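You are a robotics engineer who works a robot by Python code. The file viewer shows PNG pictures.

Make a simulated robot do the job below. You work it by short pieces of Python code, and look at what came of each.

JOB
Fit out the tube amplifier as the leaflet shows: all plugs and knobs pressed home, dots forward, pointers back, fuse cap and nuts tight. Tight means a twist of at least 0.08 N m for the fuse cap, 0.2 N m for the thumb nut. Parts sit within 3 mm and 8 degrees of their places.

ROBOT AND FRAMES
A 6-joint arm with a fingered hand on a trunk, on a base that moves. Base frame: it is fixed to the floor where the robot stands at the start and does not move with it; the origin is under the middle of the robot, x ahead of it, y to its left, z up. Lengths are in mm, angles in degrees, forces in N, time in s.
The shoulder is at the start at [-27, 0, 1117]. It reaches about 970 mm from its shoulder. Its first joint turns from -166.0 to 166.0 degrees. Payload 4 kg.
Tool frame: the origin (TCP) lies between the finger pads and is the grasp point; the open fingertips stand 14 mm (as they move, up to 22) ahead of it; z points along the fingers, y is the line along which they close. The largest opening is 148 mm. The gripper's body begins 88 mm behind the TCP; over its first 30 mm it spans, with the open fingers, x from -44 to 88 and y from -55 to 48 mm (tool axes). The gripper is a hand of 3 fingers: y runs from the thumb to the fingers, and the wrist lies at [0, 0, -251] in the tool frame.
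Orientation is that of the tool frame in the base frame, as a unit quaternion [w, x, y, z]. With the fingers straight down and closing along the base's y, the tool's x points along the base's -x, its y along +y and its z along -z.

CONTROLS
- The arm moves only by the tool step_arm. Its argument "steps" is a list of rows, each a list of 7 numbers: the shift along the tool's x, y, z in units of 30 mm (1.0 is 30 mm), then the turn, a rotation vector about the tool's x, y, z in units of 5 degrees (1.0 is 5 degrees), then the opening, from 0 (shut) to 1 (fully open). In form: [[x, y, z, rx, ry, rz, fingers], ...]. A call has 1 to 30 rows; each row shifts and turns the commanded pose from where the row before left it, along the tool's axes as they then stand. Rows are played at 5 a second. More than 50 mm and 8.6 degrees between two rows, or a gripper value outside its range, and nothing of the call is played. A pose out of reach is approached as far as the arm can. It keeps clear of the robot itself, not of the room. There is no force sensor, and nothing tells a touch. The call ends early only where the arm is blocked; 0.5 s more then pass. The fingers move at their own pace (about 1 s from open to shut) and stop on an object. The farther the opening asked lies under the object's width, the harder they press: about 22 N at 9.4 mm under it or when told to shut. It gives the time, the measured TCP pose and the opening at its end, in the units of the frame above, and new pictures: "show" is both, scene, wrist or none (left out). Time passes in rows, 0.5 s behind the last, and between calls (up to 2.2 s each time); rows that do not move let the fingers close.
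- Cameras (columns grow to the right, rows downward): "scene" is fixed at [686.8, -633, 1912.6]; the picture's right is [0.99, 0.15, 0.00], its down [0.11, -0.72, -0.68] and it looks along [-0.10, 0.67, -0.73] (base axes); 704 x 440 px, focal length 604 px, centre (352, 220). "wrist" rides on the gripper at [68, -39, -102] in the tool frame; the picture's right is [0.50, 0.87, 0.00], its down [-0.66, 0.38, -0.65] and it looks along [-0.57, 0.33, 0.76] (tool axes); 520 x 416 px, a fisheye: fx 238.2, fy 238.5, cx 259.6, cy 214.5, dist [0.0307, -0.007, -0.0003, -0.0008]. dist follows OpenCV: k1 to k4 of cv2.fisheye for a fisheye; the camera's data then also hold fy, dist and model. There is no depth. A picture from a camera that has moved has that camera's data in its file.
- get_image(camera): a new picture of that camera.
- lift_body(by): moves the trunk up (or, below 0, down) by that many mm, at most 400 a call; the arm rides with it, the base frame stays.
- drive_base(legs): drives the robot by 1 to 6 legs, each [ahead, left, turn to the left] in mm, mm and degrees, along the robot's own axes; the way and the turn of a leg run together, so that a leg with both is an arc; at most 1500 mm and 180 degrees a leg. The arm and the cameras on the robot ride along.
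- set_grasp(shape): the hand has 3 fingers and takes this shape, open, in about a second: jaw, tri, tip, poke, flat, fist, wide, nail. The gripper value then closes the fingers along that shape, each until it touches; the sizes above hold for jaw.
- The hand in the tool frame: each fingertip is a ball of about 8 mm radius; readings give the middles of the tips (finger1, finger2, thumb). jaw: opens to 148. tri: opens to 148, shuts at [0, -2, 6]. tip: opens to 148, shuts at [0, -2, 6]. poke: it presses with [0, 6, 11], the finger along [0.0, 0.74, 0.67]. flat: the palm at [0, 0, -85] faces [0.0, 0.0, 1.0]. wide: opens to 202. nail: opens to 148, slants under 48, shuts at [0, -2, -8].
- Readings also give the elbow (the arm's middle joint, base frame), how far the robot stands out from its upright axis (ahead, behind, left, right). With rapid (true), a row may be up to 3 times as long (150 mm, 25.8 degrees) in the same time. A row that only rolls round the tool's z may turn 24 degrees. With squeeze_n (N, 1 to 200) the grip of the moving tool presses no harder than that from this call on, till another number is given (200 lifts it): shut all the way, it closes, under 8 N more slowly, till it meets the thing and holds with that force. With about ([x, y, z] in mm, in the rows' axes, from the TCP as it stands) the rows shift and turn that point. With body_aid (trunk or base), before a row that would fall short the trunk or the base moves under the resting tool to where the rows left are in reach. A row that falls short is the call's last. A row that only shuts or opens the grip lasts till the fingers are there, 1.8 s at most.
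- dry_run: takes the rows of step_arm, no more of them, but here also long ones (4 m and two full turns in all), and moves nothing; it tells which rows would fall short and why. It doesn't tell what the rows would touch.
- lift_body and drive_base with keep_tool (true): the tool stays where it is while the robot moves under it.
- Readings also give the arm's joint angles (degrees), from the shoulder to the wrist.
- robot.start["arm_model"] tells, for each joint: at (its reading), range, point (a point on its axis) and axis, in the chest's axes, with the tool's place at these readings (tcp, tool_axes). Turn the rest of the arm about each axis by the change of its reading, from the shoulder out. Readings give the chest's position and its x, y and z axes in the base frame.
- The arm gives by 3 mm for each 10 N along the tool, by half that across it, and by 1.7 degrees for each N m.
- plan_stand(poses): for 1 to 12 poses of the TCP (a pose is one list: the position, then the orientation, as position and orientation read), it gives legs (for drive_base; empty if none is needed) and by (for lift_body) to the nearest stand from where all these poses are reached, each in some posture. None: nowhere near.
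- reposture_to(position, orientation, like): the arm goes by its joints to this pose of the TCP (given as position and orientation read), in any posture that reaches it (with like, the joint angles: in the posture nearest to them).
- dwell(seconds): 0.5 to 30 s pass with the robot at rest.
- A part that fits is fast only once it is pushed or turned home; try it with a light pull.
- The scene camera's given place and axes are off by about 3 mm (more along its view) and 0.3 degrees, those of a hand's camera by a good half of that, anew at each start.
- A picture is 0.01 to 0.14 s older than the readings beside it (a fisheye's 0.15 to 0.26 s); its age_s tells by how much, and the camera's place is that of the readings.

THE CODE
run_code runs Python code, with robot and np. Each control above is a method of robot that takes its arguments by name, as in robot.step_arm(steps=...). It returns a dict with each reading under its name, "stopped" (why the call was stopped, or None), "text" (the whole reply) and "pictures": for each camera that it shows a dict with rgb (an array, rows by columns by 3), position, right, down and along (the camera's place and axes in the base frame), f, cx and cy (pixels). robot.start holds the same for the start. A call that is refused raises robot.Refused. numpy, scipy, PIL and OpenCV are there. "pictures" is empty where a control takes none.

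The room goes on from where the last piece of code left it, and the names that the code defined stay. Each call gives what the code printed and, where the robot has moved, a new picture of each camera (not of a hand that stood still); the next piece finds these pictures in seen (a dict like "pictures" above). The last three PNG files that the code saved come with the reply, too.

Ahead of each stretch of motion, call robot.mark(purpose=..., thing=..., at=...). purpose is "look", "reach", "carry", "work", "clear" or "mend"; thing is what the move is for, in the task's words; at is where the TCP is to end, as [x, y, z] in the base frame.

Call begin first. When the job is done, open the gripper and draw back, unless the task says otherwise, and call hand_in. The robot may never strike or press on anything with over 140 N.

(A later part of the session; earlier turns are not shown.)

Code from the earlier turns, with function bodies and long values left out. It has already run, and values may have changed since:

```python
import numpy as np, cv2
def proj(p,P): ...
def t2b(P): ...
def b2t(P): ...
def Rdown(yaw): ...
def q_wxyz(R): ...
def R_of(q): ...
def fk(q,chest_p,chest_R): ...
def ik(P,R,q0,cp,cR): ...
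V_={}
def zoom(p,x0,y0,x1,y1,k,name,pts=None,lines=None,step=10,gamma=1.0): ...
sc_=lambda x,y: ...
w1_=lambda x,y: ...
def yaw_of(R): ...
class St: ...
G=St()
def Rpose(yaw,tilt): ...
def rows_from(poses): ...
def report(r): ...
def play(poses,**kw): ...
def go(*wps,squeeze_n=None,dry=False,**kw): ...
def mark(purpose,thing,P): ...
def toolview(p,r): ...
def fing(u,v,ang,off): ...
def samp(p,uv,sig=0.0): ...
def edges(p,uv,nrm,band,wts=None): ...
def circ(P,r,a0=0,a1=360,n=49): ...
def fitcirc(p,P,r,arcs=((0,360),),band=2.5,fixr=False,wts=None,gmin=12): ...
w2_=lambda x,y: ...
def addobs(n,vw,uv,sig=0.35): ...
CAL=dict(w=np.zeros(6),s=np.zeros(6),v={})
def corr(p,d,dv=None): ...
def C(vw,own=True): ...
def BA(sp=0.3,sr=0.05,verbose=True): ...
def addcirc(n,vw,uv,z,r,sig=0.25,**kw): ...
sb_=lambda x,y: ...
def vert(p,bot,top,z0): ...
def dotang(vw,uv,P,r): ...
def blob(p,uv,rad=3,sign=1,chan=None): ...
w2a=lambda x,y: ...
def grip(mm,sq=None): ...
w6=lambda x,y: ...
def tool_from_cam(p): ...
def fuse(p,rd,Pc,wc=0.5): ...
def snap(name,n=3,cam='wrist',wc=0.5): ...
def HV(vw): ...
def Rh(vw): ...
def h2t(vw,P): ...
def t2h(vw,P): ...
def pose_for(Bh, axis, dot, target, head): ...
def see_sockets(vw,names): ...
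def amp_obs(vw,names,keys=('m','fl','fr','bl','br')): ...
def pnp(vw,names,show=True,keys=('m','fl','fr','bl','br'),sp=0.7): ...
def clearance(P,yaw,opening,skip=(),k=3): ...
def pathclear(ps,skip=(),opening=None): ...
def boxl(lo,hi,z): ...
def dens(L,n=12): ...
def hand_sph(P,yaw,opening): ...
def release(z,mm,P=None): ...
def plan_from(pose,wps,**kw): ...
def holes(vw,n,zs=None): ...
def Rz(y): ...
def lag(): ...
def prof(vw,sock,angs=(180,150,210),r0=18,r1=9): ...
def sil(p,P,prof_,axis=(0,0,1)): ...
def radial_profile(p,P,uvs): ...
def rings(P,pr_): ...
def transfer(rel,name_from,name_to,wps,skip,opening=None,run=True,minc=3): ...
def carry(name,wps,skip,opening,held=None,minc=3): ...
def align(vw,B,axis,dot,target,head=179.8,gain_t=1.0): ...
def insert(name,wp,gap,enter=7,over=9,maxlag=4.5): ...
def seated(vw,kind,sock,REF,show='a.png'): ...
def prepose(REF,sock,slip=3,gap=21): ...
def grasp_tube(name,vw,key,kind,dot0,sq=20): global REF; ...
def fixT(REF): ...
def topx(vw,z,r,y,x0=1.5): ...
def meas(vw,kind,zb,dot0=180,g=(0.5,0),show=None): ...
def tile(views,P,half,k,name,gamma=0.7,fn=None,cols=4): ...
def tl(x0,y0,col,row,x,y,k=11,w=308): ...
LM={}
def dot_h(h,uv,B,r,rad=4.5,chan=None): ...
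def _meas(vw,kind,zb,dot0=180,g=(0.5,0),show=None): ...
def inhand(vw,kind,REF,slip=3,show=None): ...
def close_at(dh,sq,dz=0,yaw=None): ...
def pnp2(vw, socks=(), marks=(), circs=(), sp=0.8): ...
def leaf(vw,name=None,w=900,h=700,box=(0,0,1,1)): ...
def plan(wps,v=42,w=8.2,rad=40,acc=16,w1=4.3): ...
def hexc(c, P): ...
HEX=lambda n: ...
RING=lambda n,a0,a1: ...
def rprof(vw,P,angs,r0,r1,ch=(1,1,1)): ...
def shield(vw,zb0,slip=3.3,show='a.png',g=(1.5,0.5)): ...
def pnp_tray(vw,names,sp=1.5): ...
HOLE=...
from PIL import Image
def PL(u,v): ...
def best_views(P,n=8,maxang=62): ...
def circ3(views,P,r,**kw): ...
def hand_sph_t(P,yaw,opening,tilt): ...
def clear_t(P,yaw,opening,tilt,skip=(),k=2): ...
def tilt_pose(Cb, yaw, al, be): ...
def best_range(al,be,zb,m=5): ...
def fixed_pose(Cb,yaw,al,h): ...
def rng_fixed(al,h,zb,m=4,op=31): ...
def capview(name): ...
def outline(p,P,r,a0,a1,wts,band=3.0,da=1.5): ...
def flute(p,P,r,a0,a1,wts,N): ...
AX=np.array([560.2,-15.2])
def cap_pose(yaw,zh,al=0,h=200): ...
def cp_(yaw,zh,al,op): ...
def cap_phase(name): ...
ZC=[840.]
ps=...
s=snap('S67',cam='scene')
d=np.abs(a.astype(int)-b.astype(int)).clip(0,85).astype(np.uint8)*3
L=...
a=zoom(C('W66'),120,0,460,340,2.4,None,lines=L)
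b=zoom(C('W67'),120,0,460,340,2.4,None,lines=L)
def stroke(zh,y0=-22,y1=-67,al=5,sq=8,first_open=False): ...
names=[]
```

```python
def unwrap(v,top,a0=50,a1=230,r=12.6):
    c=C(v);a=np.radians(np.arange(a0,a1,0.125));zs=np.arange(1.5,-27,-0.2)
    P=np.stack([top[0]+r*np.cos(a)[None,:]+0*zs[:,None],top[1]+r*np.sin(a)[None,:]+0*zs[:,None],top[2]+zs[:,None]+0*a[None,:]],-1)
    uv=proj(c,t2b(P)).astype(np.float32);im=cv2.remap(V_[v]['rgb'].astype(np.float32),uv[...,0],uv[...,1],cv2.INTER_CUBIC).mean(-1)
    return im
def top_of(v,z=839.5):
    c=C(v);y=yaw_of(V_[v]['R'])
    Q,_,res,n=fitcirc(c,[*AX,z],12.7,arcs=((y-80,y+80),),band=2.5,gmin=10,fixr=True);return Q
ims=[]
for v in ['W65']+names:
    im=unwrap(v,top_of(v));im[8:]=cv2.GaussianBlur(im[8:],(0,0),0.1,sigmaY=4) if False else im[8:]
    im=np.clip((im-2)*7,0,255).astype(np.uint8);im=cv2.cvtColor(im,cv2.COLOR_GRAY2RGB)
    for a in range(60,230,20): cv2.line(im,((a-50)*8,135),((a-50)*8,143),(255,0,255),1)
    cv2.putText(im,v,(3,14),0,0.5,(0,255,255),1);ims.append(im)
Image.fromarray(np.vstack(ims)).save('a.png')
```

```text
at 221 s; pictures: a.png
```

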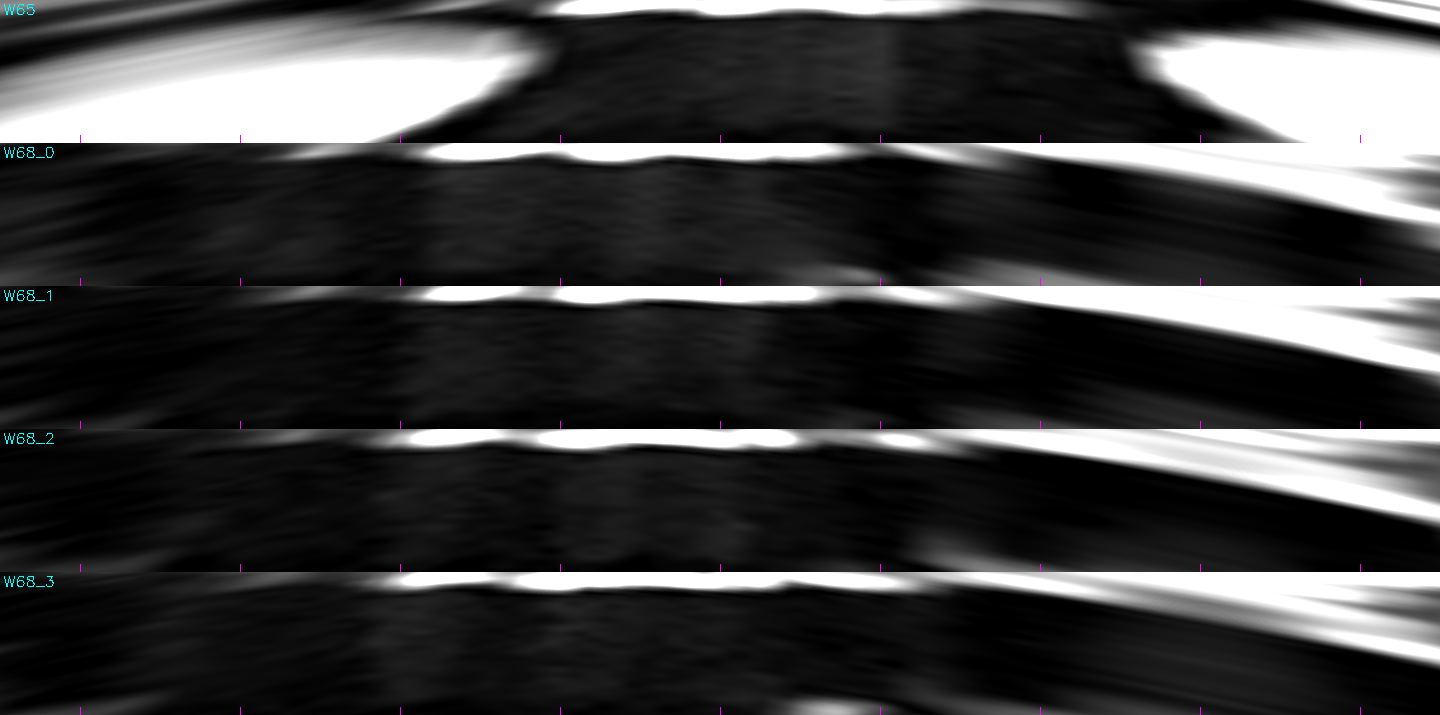

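```python
def stroke(zh,y0=-22,y1=-67,al=5,sq=9):
    d=y0-y1;ys=G.yaw
    ps=[cp_((ys+y0)/2,zh-0.8,al,31),cp_(y0,zh,al,31),cp_(y0,zh-0.4,al,0),cp_(y0,zh-2.0,al,0),cp_(y0-d/2,zh-2.4,al,0),cp_(y1,zh-2.6,al,0),cp_(y1,zh-2.3,al,0),cp_(y1,zh-1.6,al,31)]
    import io,contextlib
    with contextlib.redirect_stdout(io.StringIO()): r=play(ps,squeeze_n=sq)
    return r
def phase_of(v):
    Q=top_of(v);c=C(v);a=np.arange(95,175,0.5);ar=np.radians(a)
    I=np.mean([samp(c,proj(c,t2b(np.stack([Q[0]+r*np.cos(ar),Q[1]+r*np.sin(ar),Q[2]+dz+0*ar],1)))).mean(-1) for r,dz in((12.0,0.3),(12.4,0),(12.6,-0.4))],0)
    I=I-np.polyval(np.polyfit(a,I,3),a);z=(I*np.hanning(len(a))*np.exp(1j*18*ar)).sum();return round(float(np.degrees(np.angle(z))/18),1),round(float(abs(z)/80),1)
print([phase_of(v) for v in names])
mark('work','fuse cap',cap_pose(-67,834.5,5)[0])
for i,y0 in enumerate((-29,-22,-22)):
    r=stroke(837.0,y0=y0);n='W69_%d'%i;names.append(n);cap_phase(n);print('t',r['time'],'stroke',y0+67,'phase',phase_of(n))
Image.fromarray(np.hstack([zoom(HV(v),228,145,292,232,6.5,None,gamma=0.4) for v in names[-4:]])).save('a.png')
```

```text
[(8.2, 1.0), (8.1, 2.9), (7.7, 4.2), (5.5, 3.3)]
W69_0 meas-cmd [-1.6 -2.7  0.7]
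W69_0 hand [559.5 -15.7 835.4] cap top [560.1 -15.3 838.9] flute (0.079, -0.1, 0.382)
t 223.9 stroke 38 phase (5.6, 2.6)
W69_1 meas-cmd [-1.1 -2.4  0.2]
W69_1 hand [560.1 -14.9 835.3] cap top [560.3 -15.2 838.4] flute (0.131, 0.2, 0.289)
t 227.4 stroke 45 phase (4.2, 4.5)
W69_2 meas-cmd [ 0.  -1.8  0.8]
W69_2 hand [560.5 -15.  835.3] cap top [560.  -15.3 838.3] flute (0.132, -4.1, 0.343)
t 230.5 stroke 45 phase (-0.0, 4.3)
at 231 s; pictures: scene, wrist, a.png
```

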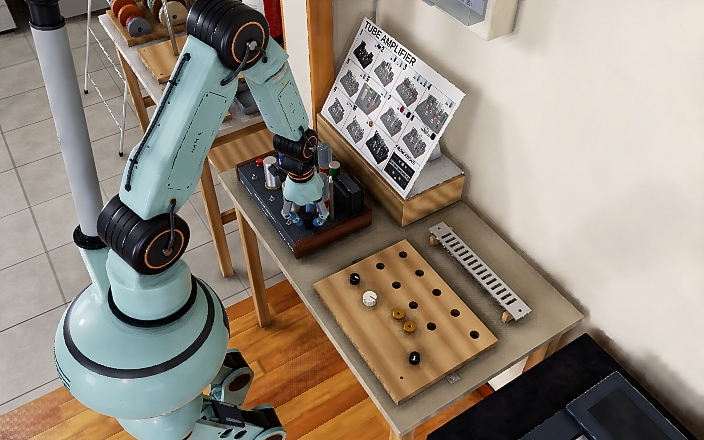

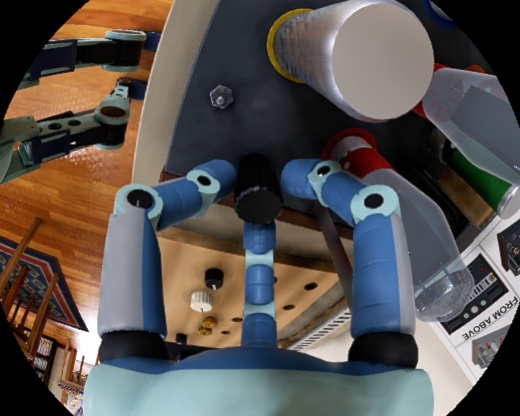

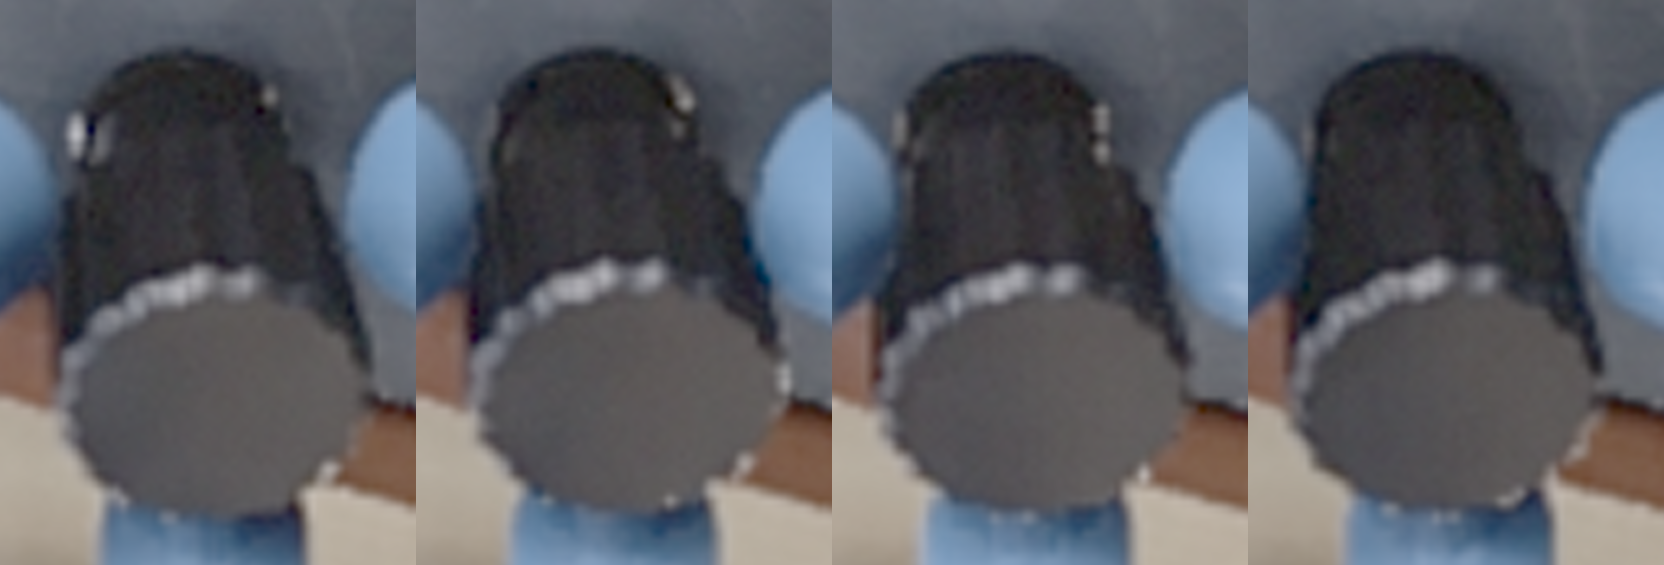

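```python
def strip(v):
    Q=top_of(v,ZC[0]);c=C(v);a=np.arange(85,200,0.5);ar=np.radians(a)
    I=np.mean([samp(c,proj(c,t2b(np.stack([Q[0]+r*np.cos(ar),Q[1]+r*np.sin(ar),Q[2]+dz+0*ar],1)))).mean(-1) for r,dz in((11.8,0.4),(12.2,0.1),(12.6,-0.3))],0)
    return a,I
def gaps(v):
    from scipy.signal import find_peaks
    a,I=strip(v);k,pr=find_peaks(-I,prominence=6);return [float(a[i]) for i in k]
for v in names: print(v,gaps(v))
for i in range(2):
    r=stroke(836.6-0.25*i);n='W70_%d'%i;names.append(n);cap_phase(n);print('t',r['time'],'gaps',gaps(n))
Image.fromarray(np.hstack([zoom(HV(v),228,145,292,232,6.5,None,gamma=0.4) for v in names[-4:]])).save('a.png')
```

```text
W68_0 [97.0, 120.0, 160.5, 185.5]
W68_1 [95.5, 118.0, 128.0, 144.0, 159.0]
W68_2 [115.5, 141.5, 159.0]
W68_3 [112.5, 123.0, 139.0, 148.5, 165.0, 182.5]
W69_0 [92.0, 114.5, 125.0, 142.5, 153.5, 167.5]
W69_1 [112.5, 141.0, 150.5, 171.5]
W69_2 [107.5, 128.5, 136.5, 144.0, 153.5, 169.0]
W70_0 meas-cmd [-0.2 -1.9  1.4]
W70_0 hand [560.2 -15.3 835.1] cap top [560.  -15.3 837.9] flute (0.365, -6.6, 0.413)
t 233.7 gaps [104.5, 125.5, 140.0, 165.0, 177.0, 194.0]
W70_1 meas-cmd [-0.  -1.6  1.3]
W70_1 hand [560.2 -15.2 834.3] cap top [560.2 -15.2 838.3] flute (0.093, 6.5, 0.433)
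t 237.0 gaps [101.5, 122.0, 133.0, 148.0, 161.0]
at 237 s; pictures: scene, wrist, a.png
```

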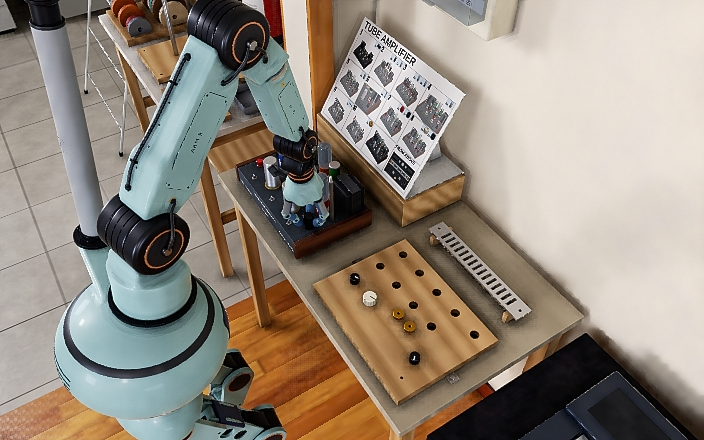

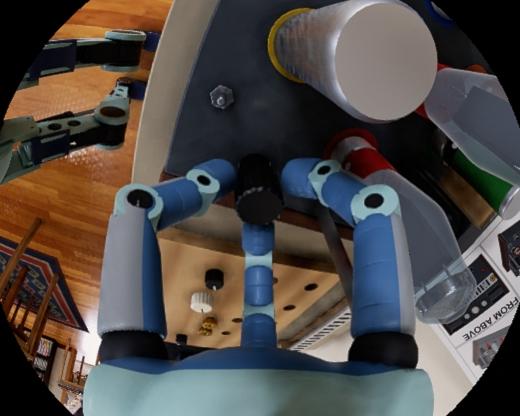

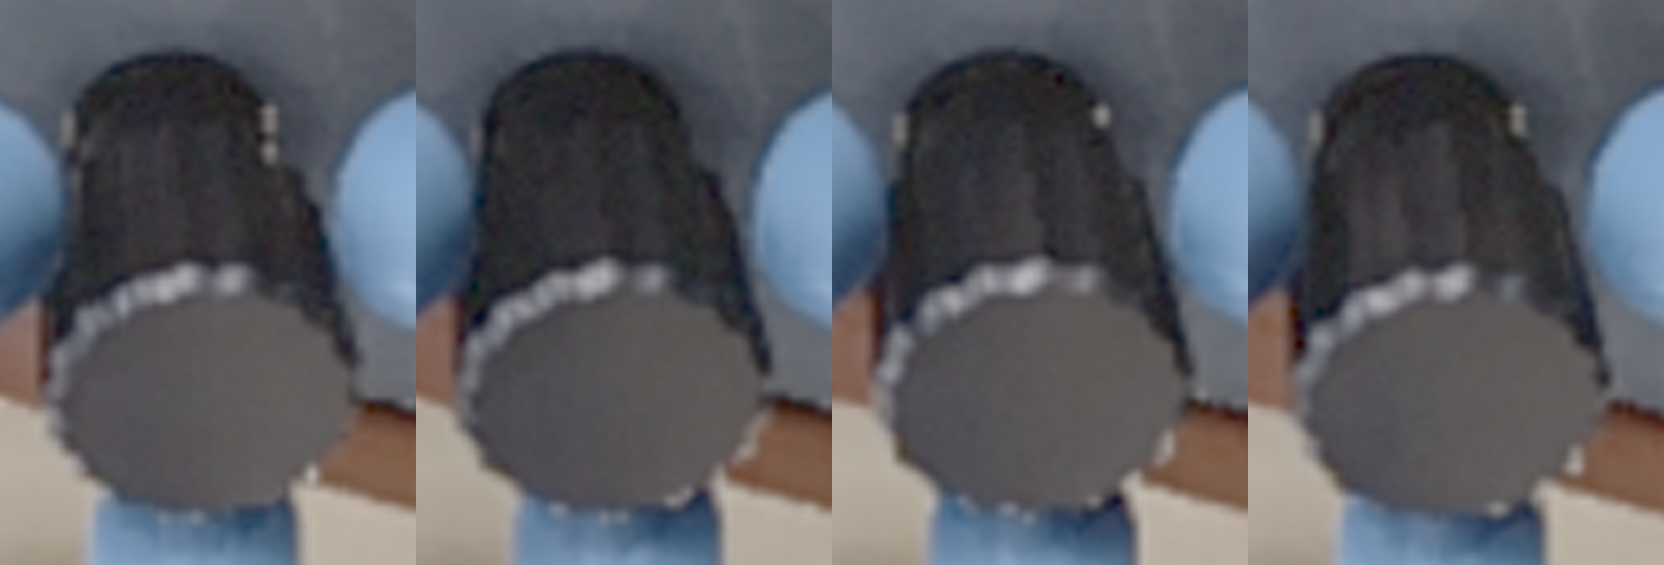

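```python
def shift_of(v0,v1):
    from scipy.ndimage import gaussian_filter1d as gf
    a,I0=strip(v0);a,I1=strip(v1)
    f=lambda I:(lambda L:L-gf(L,16))(np.log(I+10))
    I0,I1=f(I0),f(I1);m=(a>96)&(a<150);sh=np.arange(-10,10.1,0.25)
    cc=[np.corrcoef(I1[m],np.interp(a[m]-s,a,I0))[0,1] for s in sh];return float(sh[int(np.argmax(cc))]),round(float(np.max(cc)),2)
print([shift_of(a,b) for a,b in zip(names[:-1],names[1:])])
def more(k,z0,tag,y0=-22,sq=9):
    for i in range(k):
        r=stroke(z0-0.22*i,y0=y0,sq=sq);n='%s_%d'%(tag,i);names.append(n);cap_phase(n);s=shift_of(names[-2],n);print('t',r['time'],'shift',s,'gaps',gaps(n))
        if not(-5.6<s[0]<-1.6): break
    Image.fromarray(np.hstack([zoom(HV(v),228,145,292,232,6.5,None,gamma=0.4) for v in names[-4:]])).save('a.png')
more(3,836.2,'W71')
```

```text
[(-2.5, 0.93), (-2.5, 0.92), (-3.0, 0.94), (2.25, 0.89), (-1.75, 0.96), (-5.25, 0.9), (-3.5, 0.88), (-3.0, 0.92)]
W71_0 meas-cmd [ 0.5 -1.6  0.8]
W71_0 hand [560.6 -15.2 834. ] cap top [560.1 -15.3 837.7] flute (0.073, 1.5, 0.366)
t 240.1 shift (-4.75, 0.96) gaps [95.0, 117.5, 144.5, 156.5, 169.5, 186.5]
W71_1 meas-cmd [ 0.5 -1.7  1.2]
W71_1 hand [560.6 -15.3 834.3] cap top [560.3 -15.1 837.9] flute (0.165, -1.8, 0.448)
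t 243.4 shift (-4.5, 0.93) gaps [113.0, 124.0, 141.0, 157.0, 166.5]
W71_2 meas-cmd [ 1.4 -2.2  1. ]
W71_2 hand [561.7 -15.5 834. ] cap top [560.5 -15.  837.7] flute (0.368, -6.4, 0.341)
t 246.4 shift (-2.25, 0.95) gaps [111.0, 138.5, 147.0, 183.0]
at 246 s; pictures: scene, wrist, a.png
```

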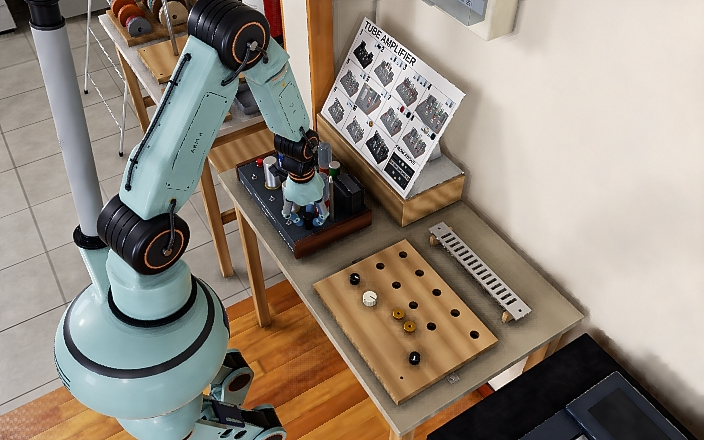

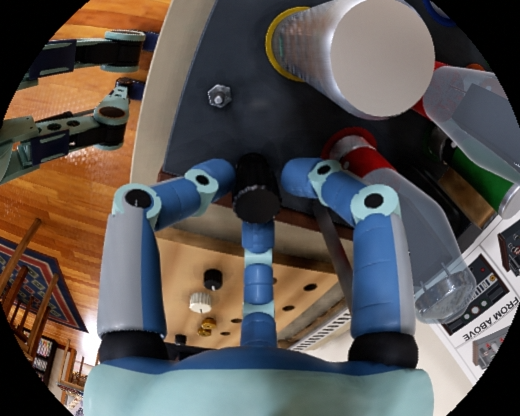

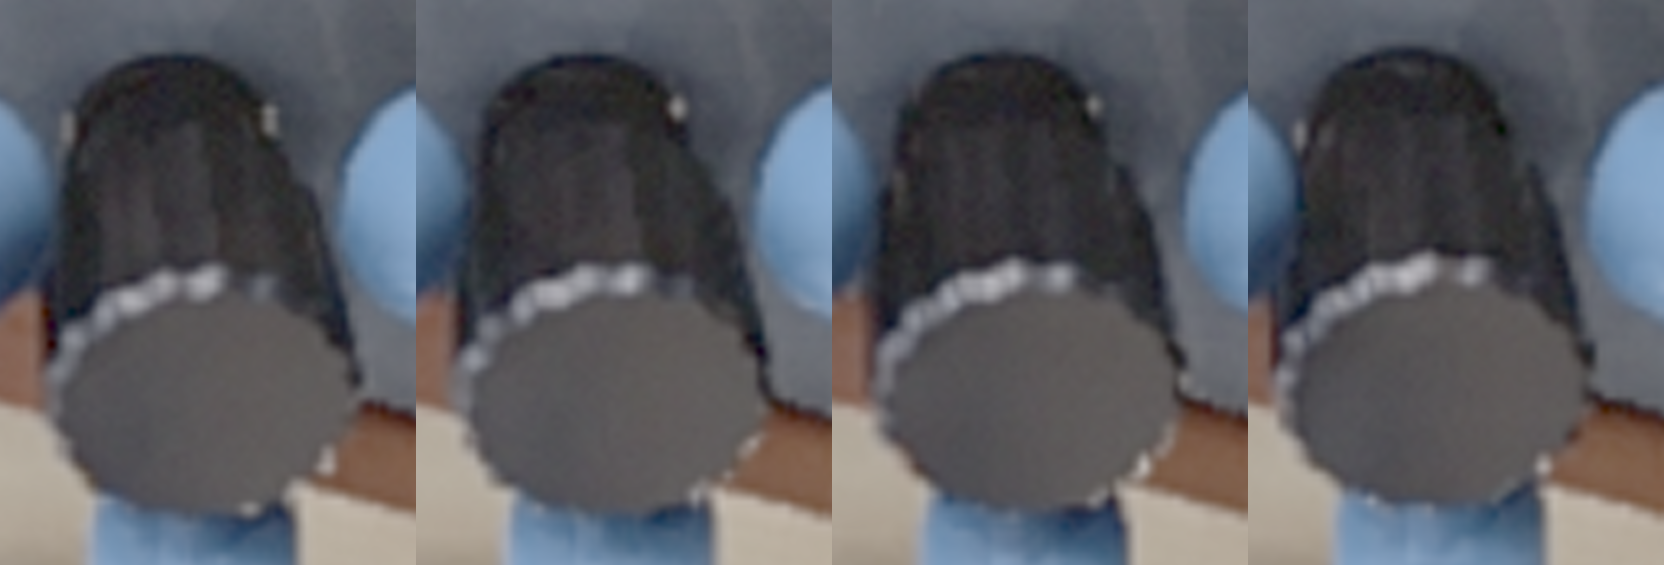

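```python
OFF=np.array([0.3,1.6,1.2])
mark('work','fuse cap',cap_pose(-67,833.5,5)[0])
more(3,835.8,'W72')
```

```text
W72_0 meas-cmd [ 1.3 -1.7  1.3]
W72_0 hand [560.5 -15.7 834.6] cap top [560.3 -15.2 837.8] flute (0.3, -9.9, 0.437)
t 249.5 shift (-4.25, 0.95) gaps [107.0, 127.5, 142.0, 152.5, 167.5, 194.5]
W72_1 meas-cmd [ 1.5 -0.9  1. ]
W72_1 hand [560.5 -16.1 834.4] cap top [560.3 -15.2 836.9] flute (0.144, 9.3, 0.387)
t 252.2 shift (-3.75, 0.95) gaps [100.5, 122.0, 135.0, 149.0, 163.0, 176.5]
W72_2 meas-cmd [ 1.9 -2.1  0.3]
W72_2 hand [561.1 -15.9 833.7] cap top [560.2 -15.2 837.2] flute (0.152, 2.8, 0.425)
t 255.4 shift (-5.25, 0.9) gaps [94.5, 117.0, 128.5, 144.0, 159.0, 170.0]
at 255 s; pictures: scene, wrist, a.png
```

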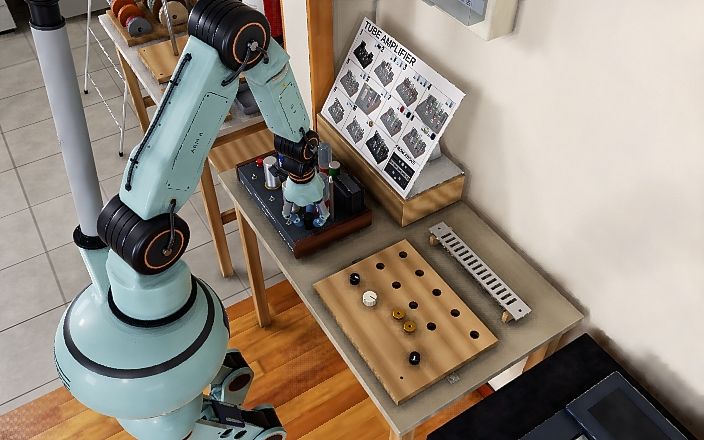

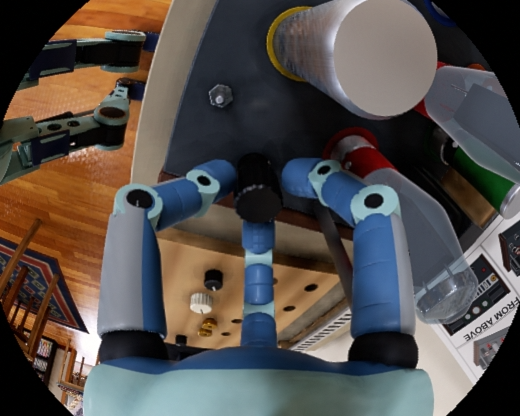

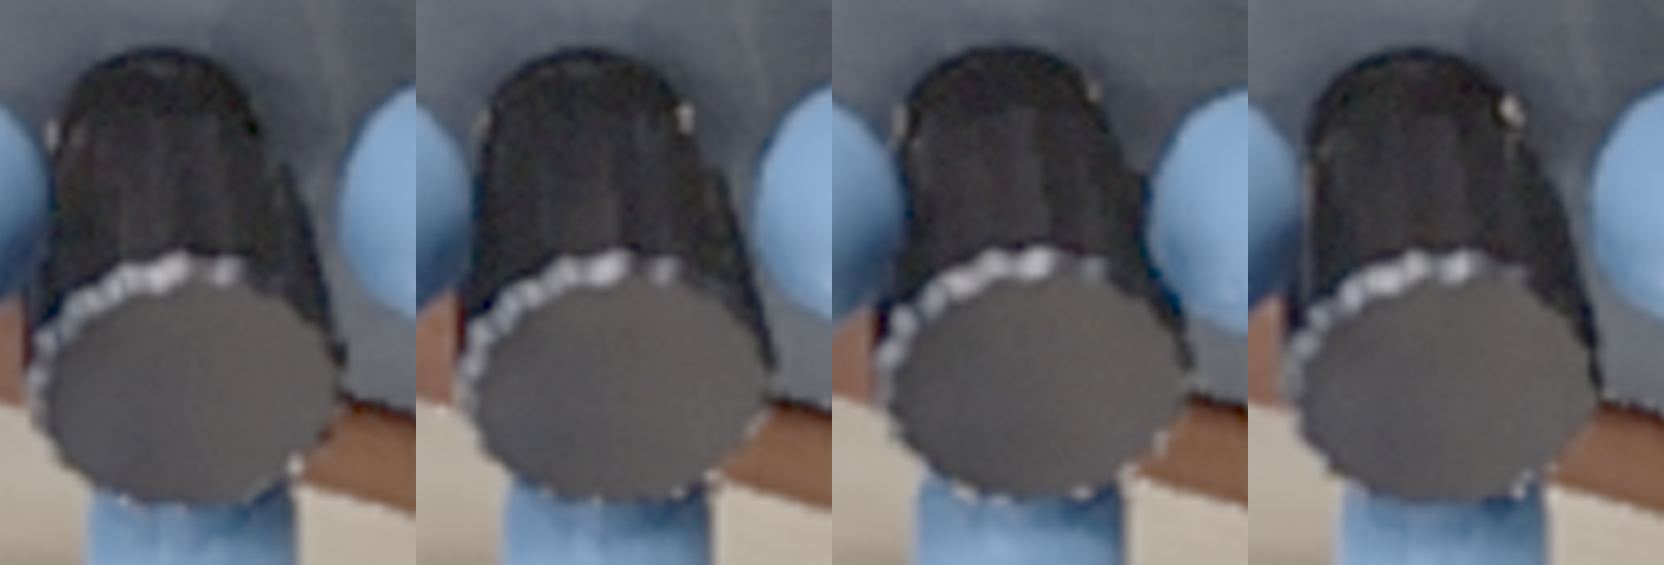

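```python
OFF=np.array([-0.6,1.8,1.0])
mark('work','fuse cap',cap_pose(-67,833,5)[0])
more(4,835.2,'W73')
print(G.r['text'])
```

```text
W73_0 meas-cmd [ 1.5 -2.   0.7]
W73_0 hand [560.2 -16.4 833.5] cap top [560.  -15.3 836.8] flute (0.137, 0.5, 0.421)
t 258.4 shift (-6.0, 0.9) gaps [111.5, 122.5, 139.5, 149.0, 166.0, 185.0]
time: 258.4
position: [433.2, 356.5, 834.5]
orientation: [0.0, 0.467, 0.883, 0.043]
width: 29.9
shape: jaw
fingertips: [[21.8, 11.9, 5.8], [-19.1, 10.9, 5.3], [0.7, -23.0, 5.6]]
joint angles: [-16.5, 26.5, 0.0, 129.1, -9.2, 11.8, 31.6]
elbow: [358.1, 215.1, 1404.8]
joints allow a turn about the tool's z of: [140.0, -200.0]
trunk travel left (down, up): [-267.0, 50.0]
robot x, y, heading: [240.1, 37.2, 40.8]
stands out: [399.0, 283.0, 337.0, 260.0]
chest position: [197.0, -0.3, 1120.5]
chest axes: [[0.7489, 0.6477, -0.1401], [-0.6542, 0.7563, 0.0], [0.106, 0.0917, 0.9901]]
at 258 s; pictures: scene, wrist, a.png
```

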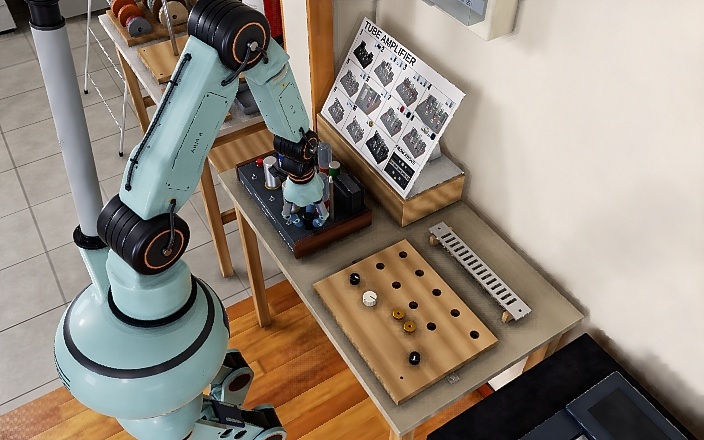

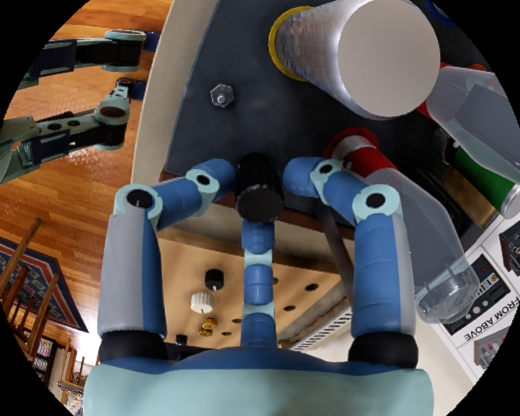

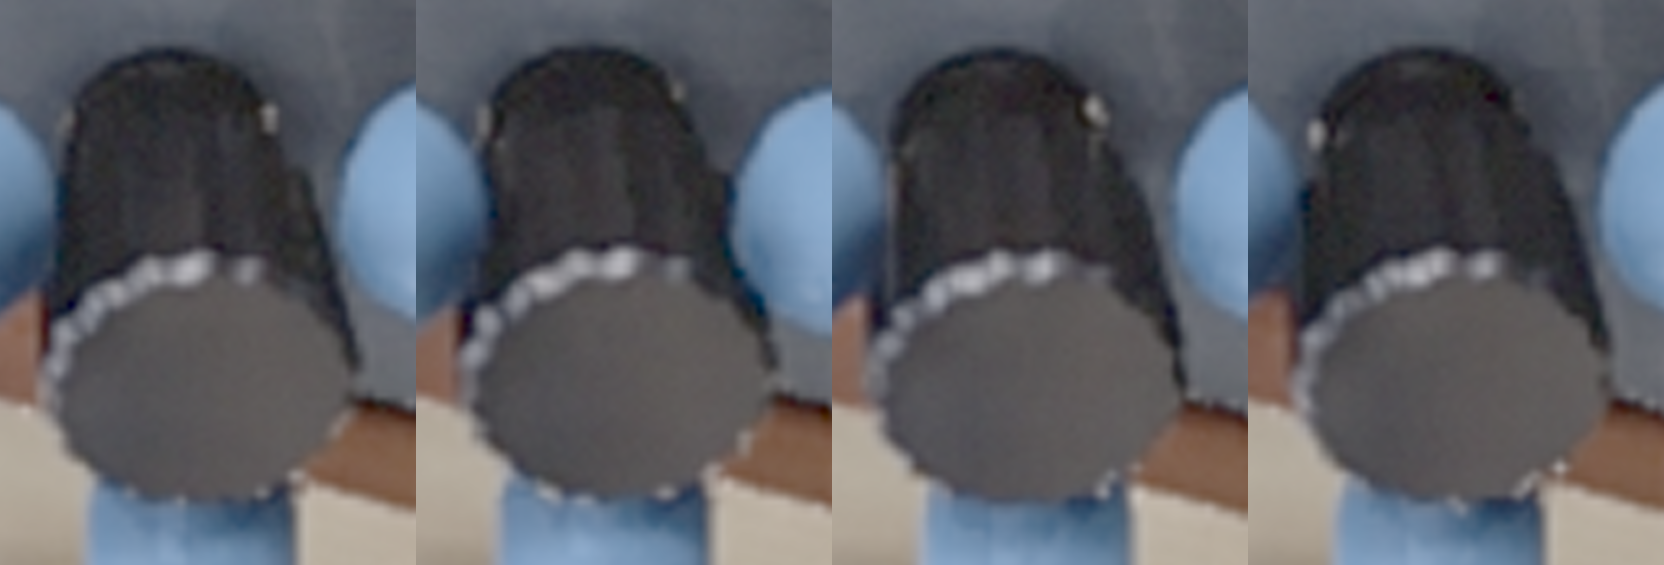

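```python
def more(k,z0,tag,y0=-22,sq=9):
    for i in range(k):
        r=stroke(z0-0.2*i,y0=y0,sq=sq);n='%s_%d'%(tag,i);names.append(n);cap_phase(n);s=shift_of(names[-2],n);print('t',r['time'],'shift',s,'gaps',gaps(n))
        if not(-6.6<s[0]<-1.6): break
    Image.fromarray(np.hstack([zoom(HV(v),228,145,292,232,6.5,None,gamma=0.4) for v in names[-4:]])).save('a.png')
more(3,835.0,'W74')
```

```text
W74_0 meas-cmd [ 3.  -0.9  0.9]
W74_0 hand [560.9 -15.5 833.1] cap top [560.4 -15.1 836.8] flute (0.093, -6.7, 0.387)
t 261.5 shift (-4.75, 0.77) gaps [108.0, 128.5, 143.0, 166.0, 194.5]
W74_1 meas-cmd [ 2.9 -2.3  1.3]
W74_1 hand [561.  -16.5 833.1] cap top [560.2 -15.2 837.1] flute (0.11, 3.1, 0.339)
t 264.5 shift (-6.0, 0.84) gaps [98.5, 121.5, 131.5, 148.5, 161.0, 188.5]
W74_2 meas-cmd [ 2.9 -2.6  1.7]
W74_2 hand [561.4 -16.1 832.8] cap top [560.6 -15.  836.3] flute (0.159, 0.9, 0.505)
t 267.8 shift (-5.75, 0.78) gaps [91.5, 115.0, 127.5, 143.0, 155.5, 169.0]
at 268 s; pictures: scene, wrist, a.png
```

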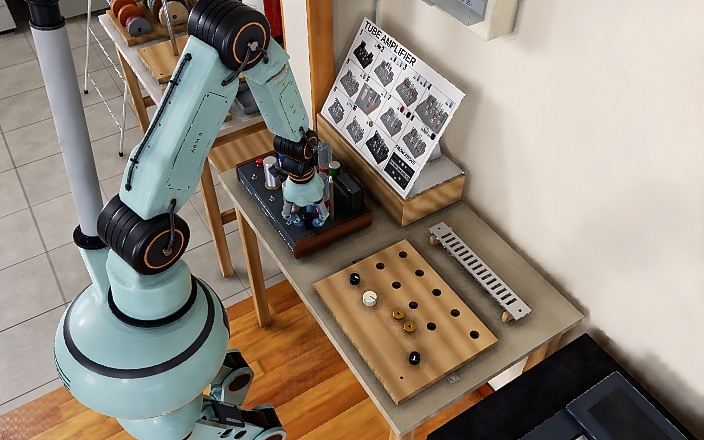

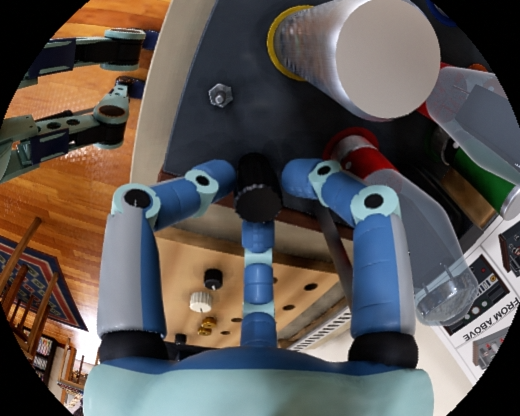

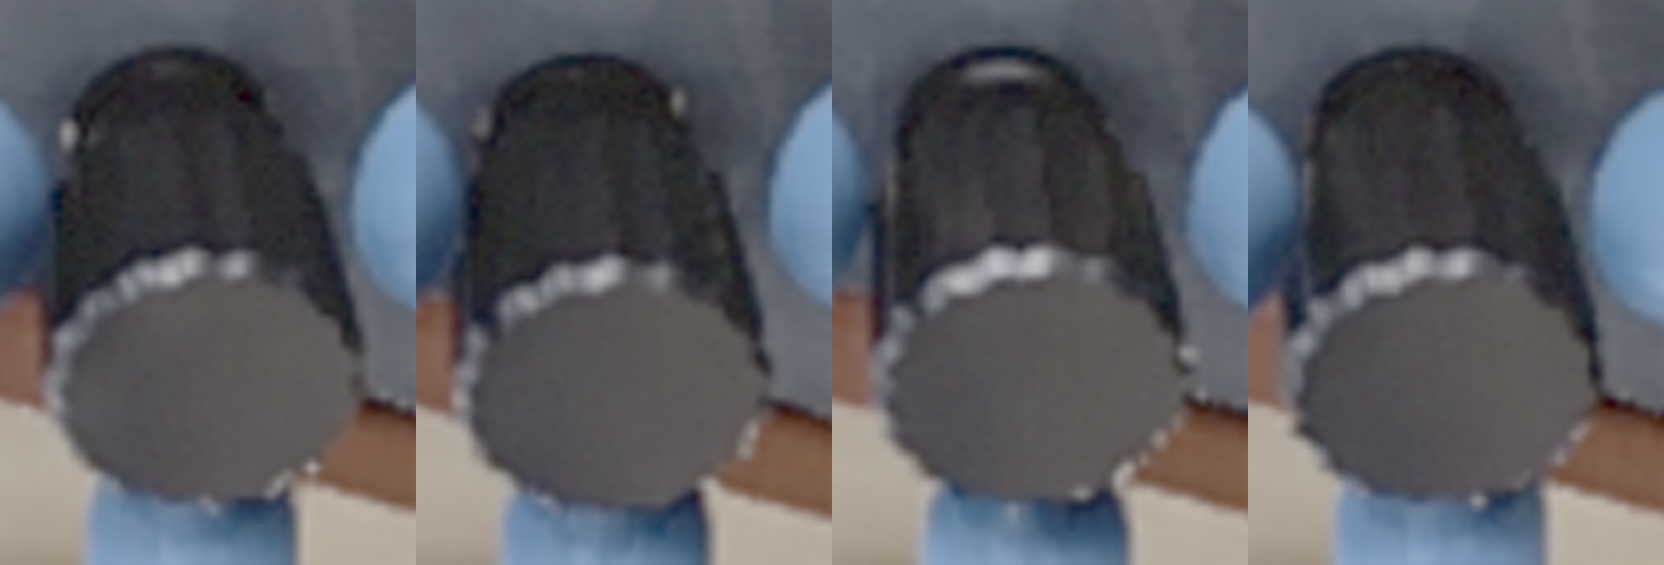

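```python
print(G.P,Rh(names[-1])[1],V_[names[-1]]['tcpm'])
G.P=G.P+[3.4,-0.1,0.3];OFF=np.array([0.6,1.9,1.2])
mark('work','fuse cap',cap_pose(-67,832.5,5)[0])
more(3,834.6,'W75')
```

```text
[558.3 -13.9 833.9] [561.4 -16.1 832.8] [561.2 -16.5 835.6]
Traceback (most recent call last):
  File "code128", line 5, in <module>
    more(3,834.6,'W75')
    ~~~~^^^^^^^^^^^^^^^
  File "code127", line 4, in more
    r=stroke(z0-0.2*i,y0=y0,sq=sq);n='%s_%d'%(tag,i);names.append(n);cap_phase(n);s=shift_of(names[-2],n);print('t',r['time'],'shift',s,'gaps',gaps(n))
  File "code122", line 6, in stroke
    with contextlib.redirect_stdout(io.StringIO()): r=play(ps,squeeze_n=sq)
                                                      ~~~~^^^^^^^^^^^^^^^^^
  File "code10", line 57, in play
    ch=poses[i:i+30];r=robot.step_arm(steps=rows_from(ch),**kw)
                       ~~~~~~~~~~~~~~^^^^^^^^^^^^^^^^^^^^^^^^^^
Refused: row 1 steps farther than a row can; nothing moved
at 268 s; pictures: scene, wrist
```

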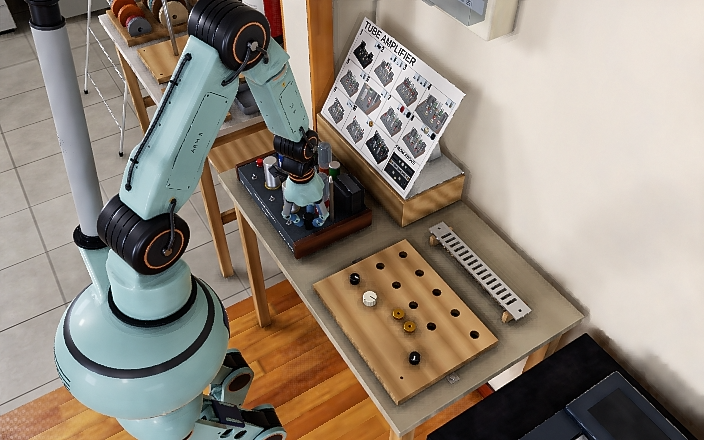

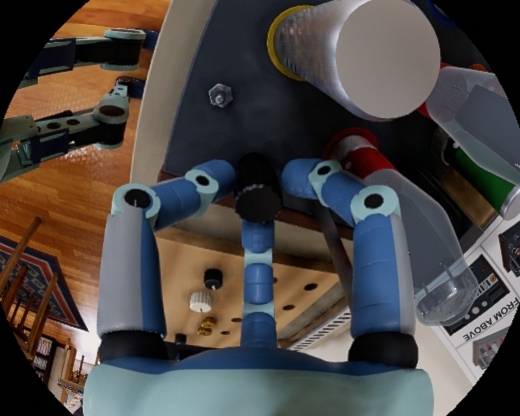

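```python
def stroke(zh,y0=-22,y1=-67,al=5,sq=9):
    d=y0-y1;ys=G.yaw
    ps=[cp_((ys+y0)/2,zh-0.8,al,31),cp_(y0,zh,al,31),cp_(y0,zh-0.4,al,0),cp_(y0,zh-2.0,al,0),cp_(y0-d/2,zh-2.4,al,0),cp_(y1,zh-2.6,al,0),cp_(y1,zh-2.3,al,0),cp_(y1,zh-1.6,al,31)]
    if np.linalg.norm(ps[0][0]-G.P)>1.3: ps=[cp_(ys+8,zh-1.3,al,31),cp_((ys+8+y0)/2,zh-0.7,al,31)]+ps[1:]
    import io,contextlib
    with contextlib.redirect_stdout(io.StringIO()): r=play(ps,squeeze_n=sq)
    G.P=G.P+[0.2,0,0]
    return r
more(3,834.6,'W75')
```

```text
W75_0 meas-cmd [-0.9 -2.9  1. ]
W75_0 hand [558.6 -16.7 832.8] cap top [560.2 -15.2 836. ] flute (0.226, -1.8, 0.368)
t 271.3 shift (-3.25, 0.87) gaps [112.5, 141.0, 183.5]
W75_1 meas-cmd [-0.4 -3.6  0.6]
W75_1 hand [559.3 -16.8 832.6] cap top [560.5 -15.  836.5] flute (0.133, 9.6, 0.532)
t 274.1 shift (-2.75, 0.83) gaps [109.5, 130.5, 145.0, 169.0, 179.0]
W75_2 meas-cmd [-0.5 -3.   1.3]
W75_2 hand [559.  -16.6 832.2] cap top [560.  -15.3 834.6] flute (0.241, -6.5, 0.397)
t 277.0 shift (-6.75, 0.78) gaps [102.0, 124.0, 138.0, 150.0, 164.5, 177.5, 194.0]
at 277 s; pictures: scene, wrist, a.png
```

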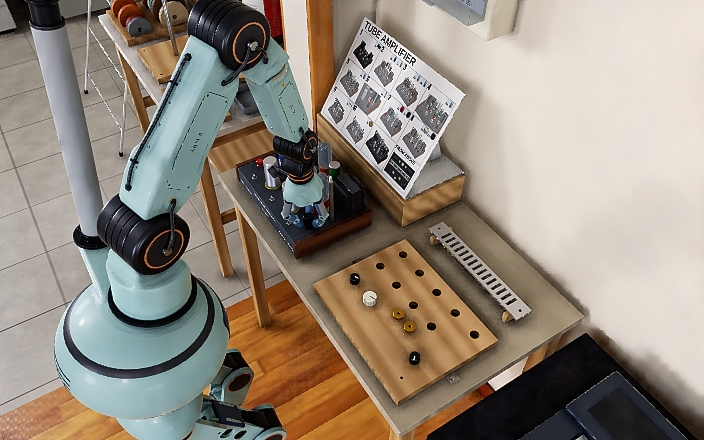

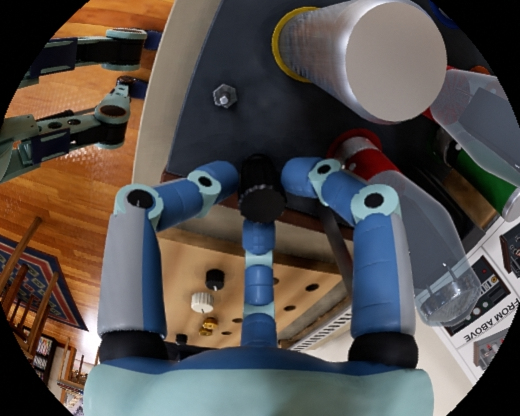

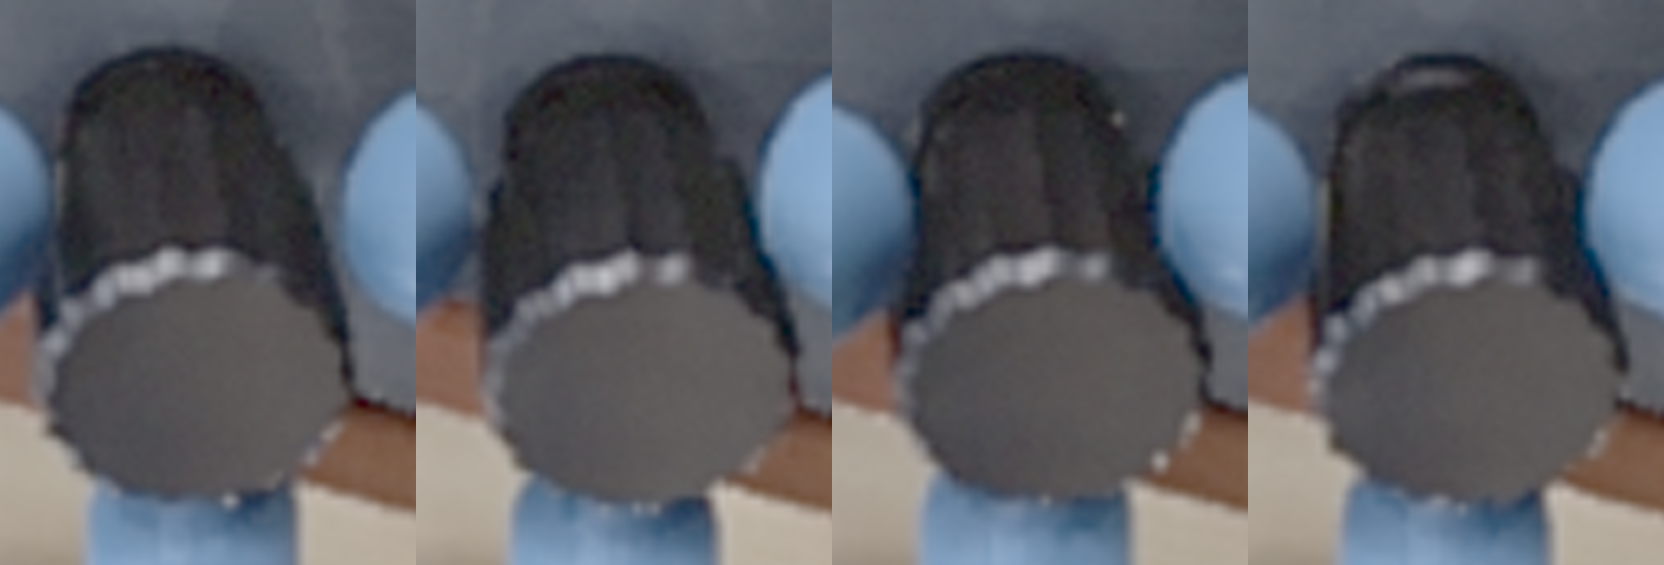

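```python
G.P=G.P+[0,-0.8,0]
more(2,834.0,'W76')
```

```text
W76_0 meas-cmd [-0.4 -2.3  0.6]
W76_0 hand [559.2 -15.7 832.1] cap top [560.5 -15.  836. ] flute (0.256, -5.9, 0.522)
t 280.5 shift (9.25, 0.8) gaps [111.5, 138.5, 147.0, 165.5]
at 280 s; pictures: scene, wrist, a.png
```

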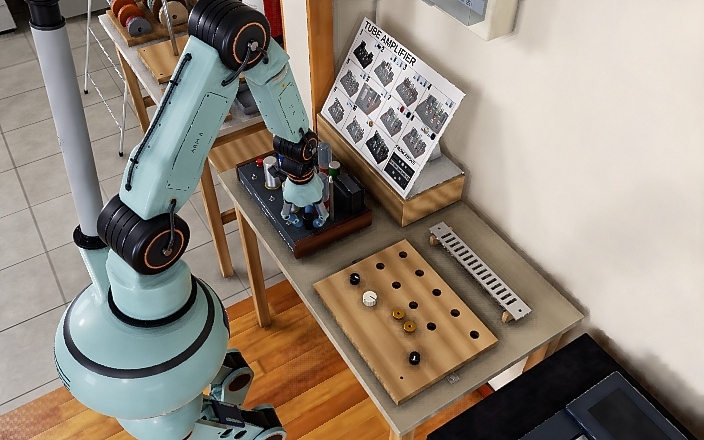

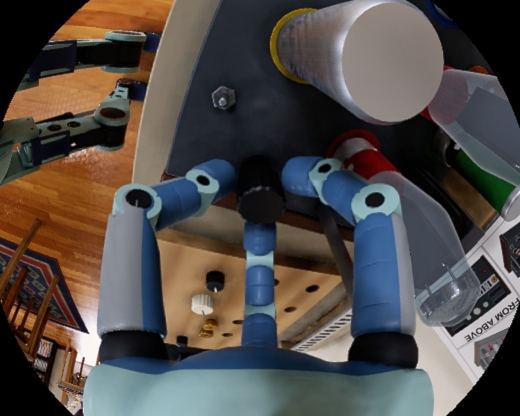

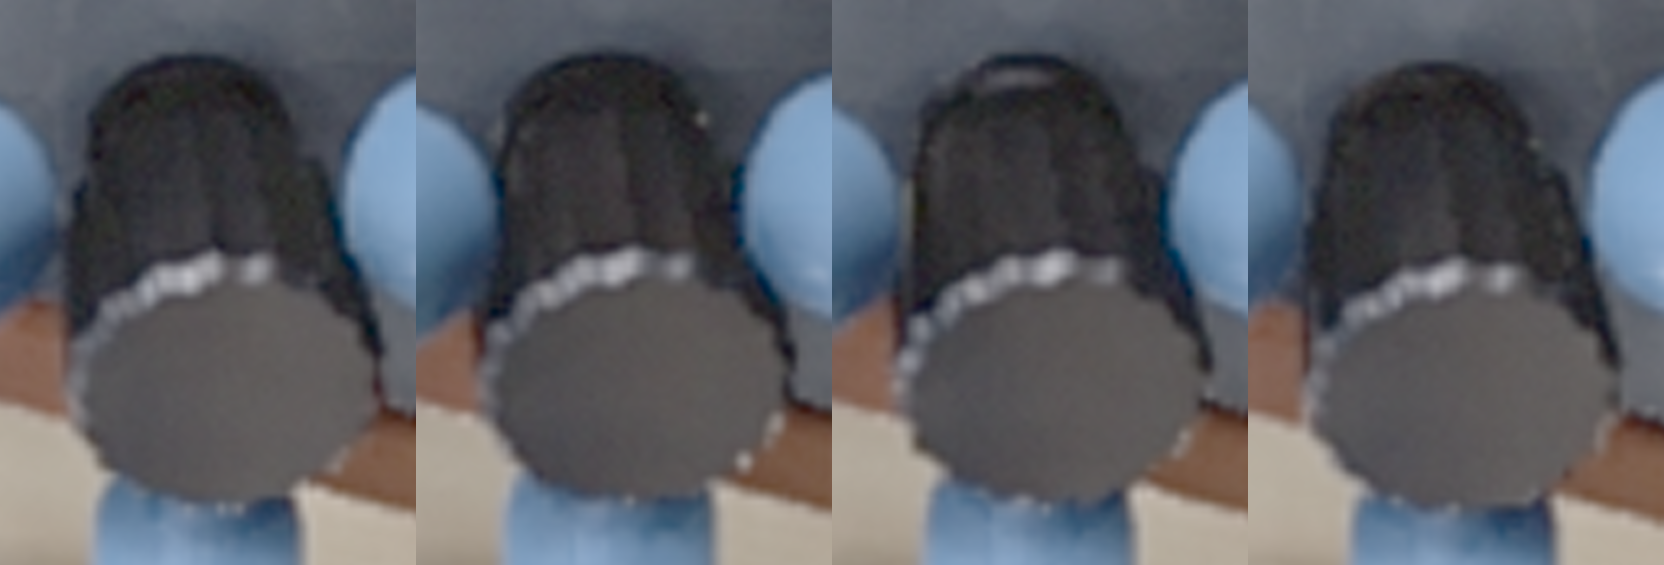

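```python
more(1,833.8,'W77',sq=12)
```

```text
W77_0 meas-cmd [-2.3 -2.4  1.1]
W77_0 hand [558.7 -16.2 831.8] cap top [560.6 -15.  835.8] flute (0.12, -0.8, 0.296)
t 283.6 shift (6.5, 0.92) gaps [95.0, 117.5, 144.0, 170.0, 185.5]
at 284 s; pictures: scene, wrist, a.png
```

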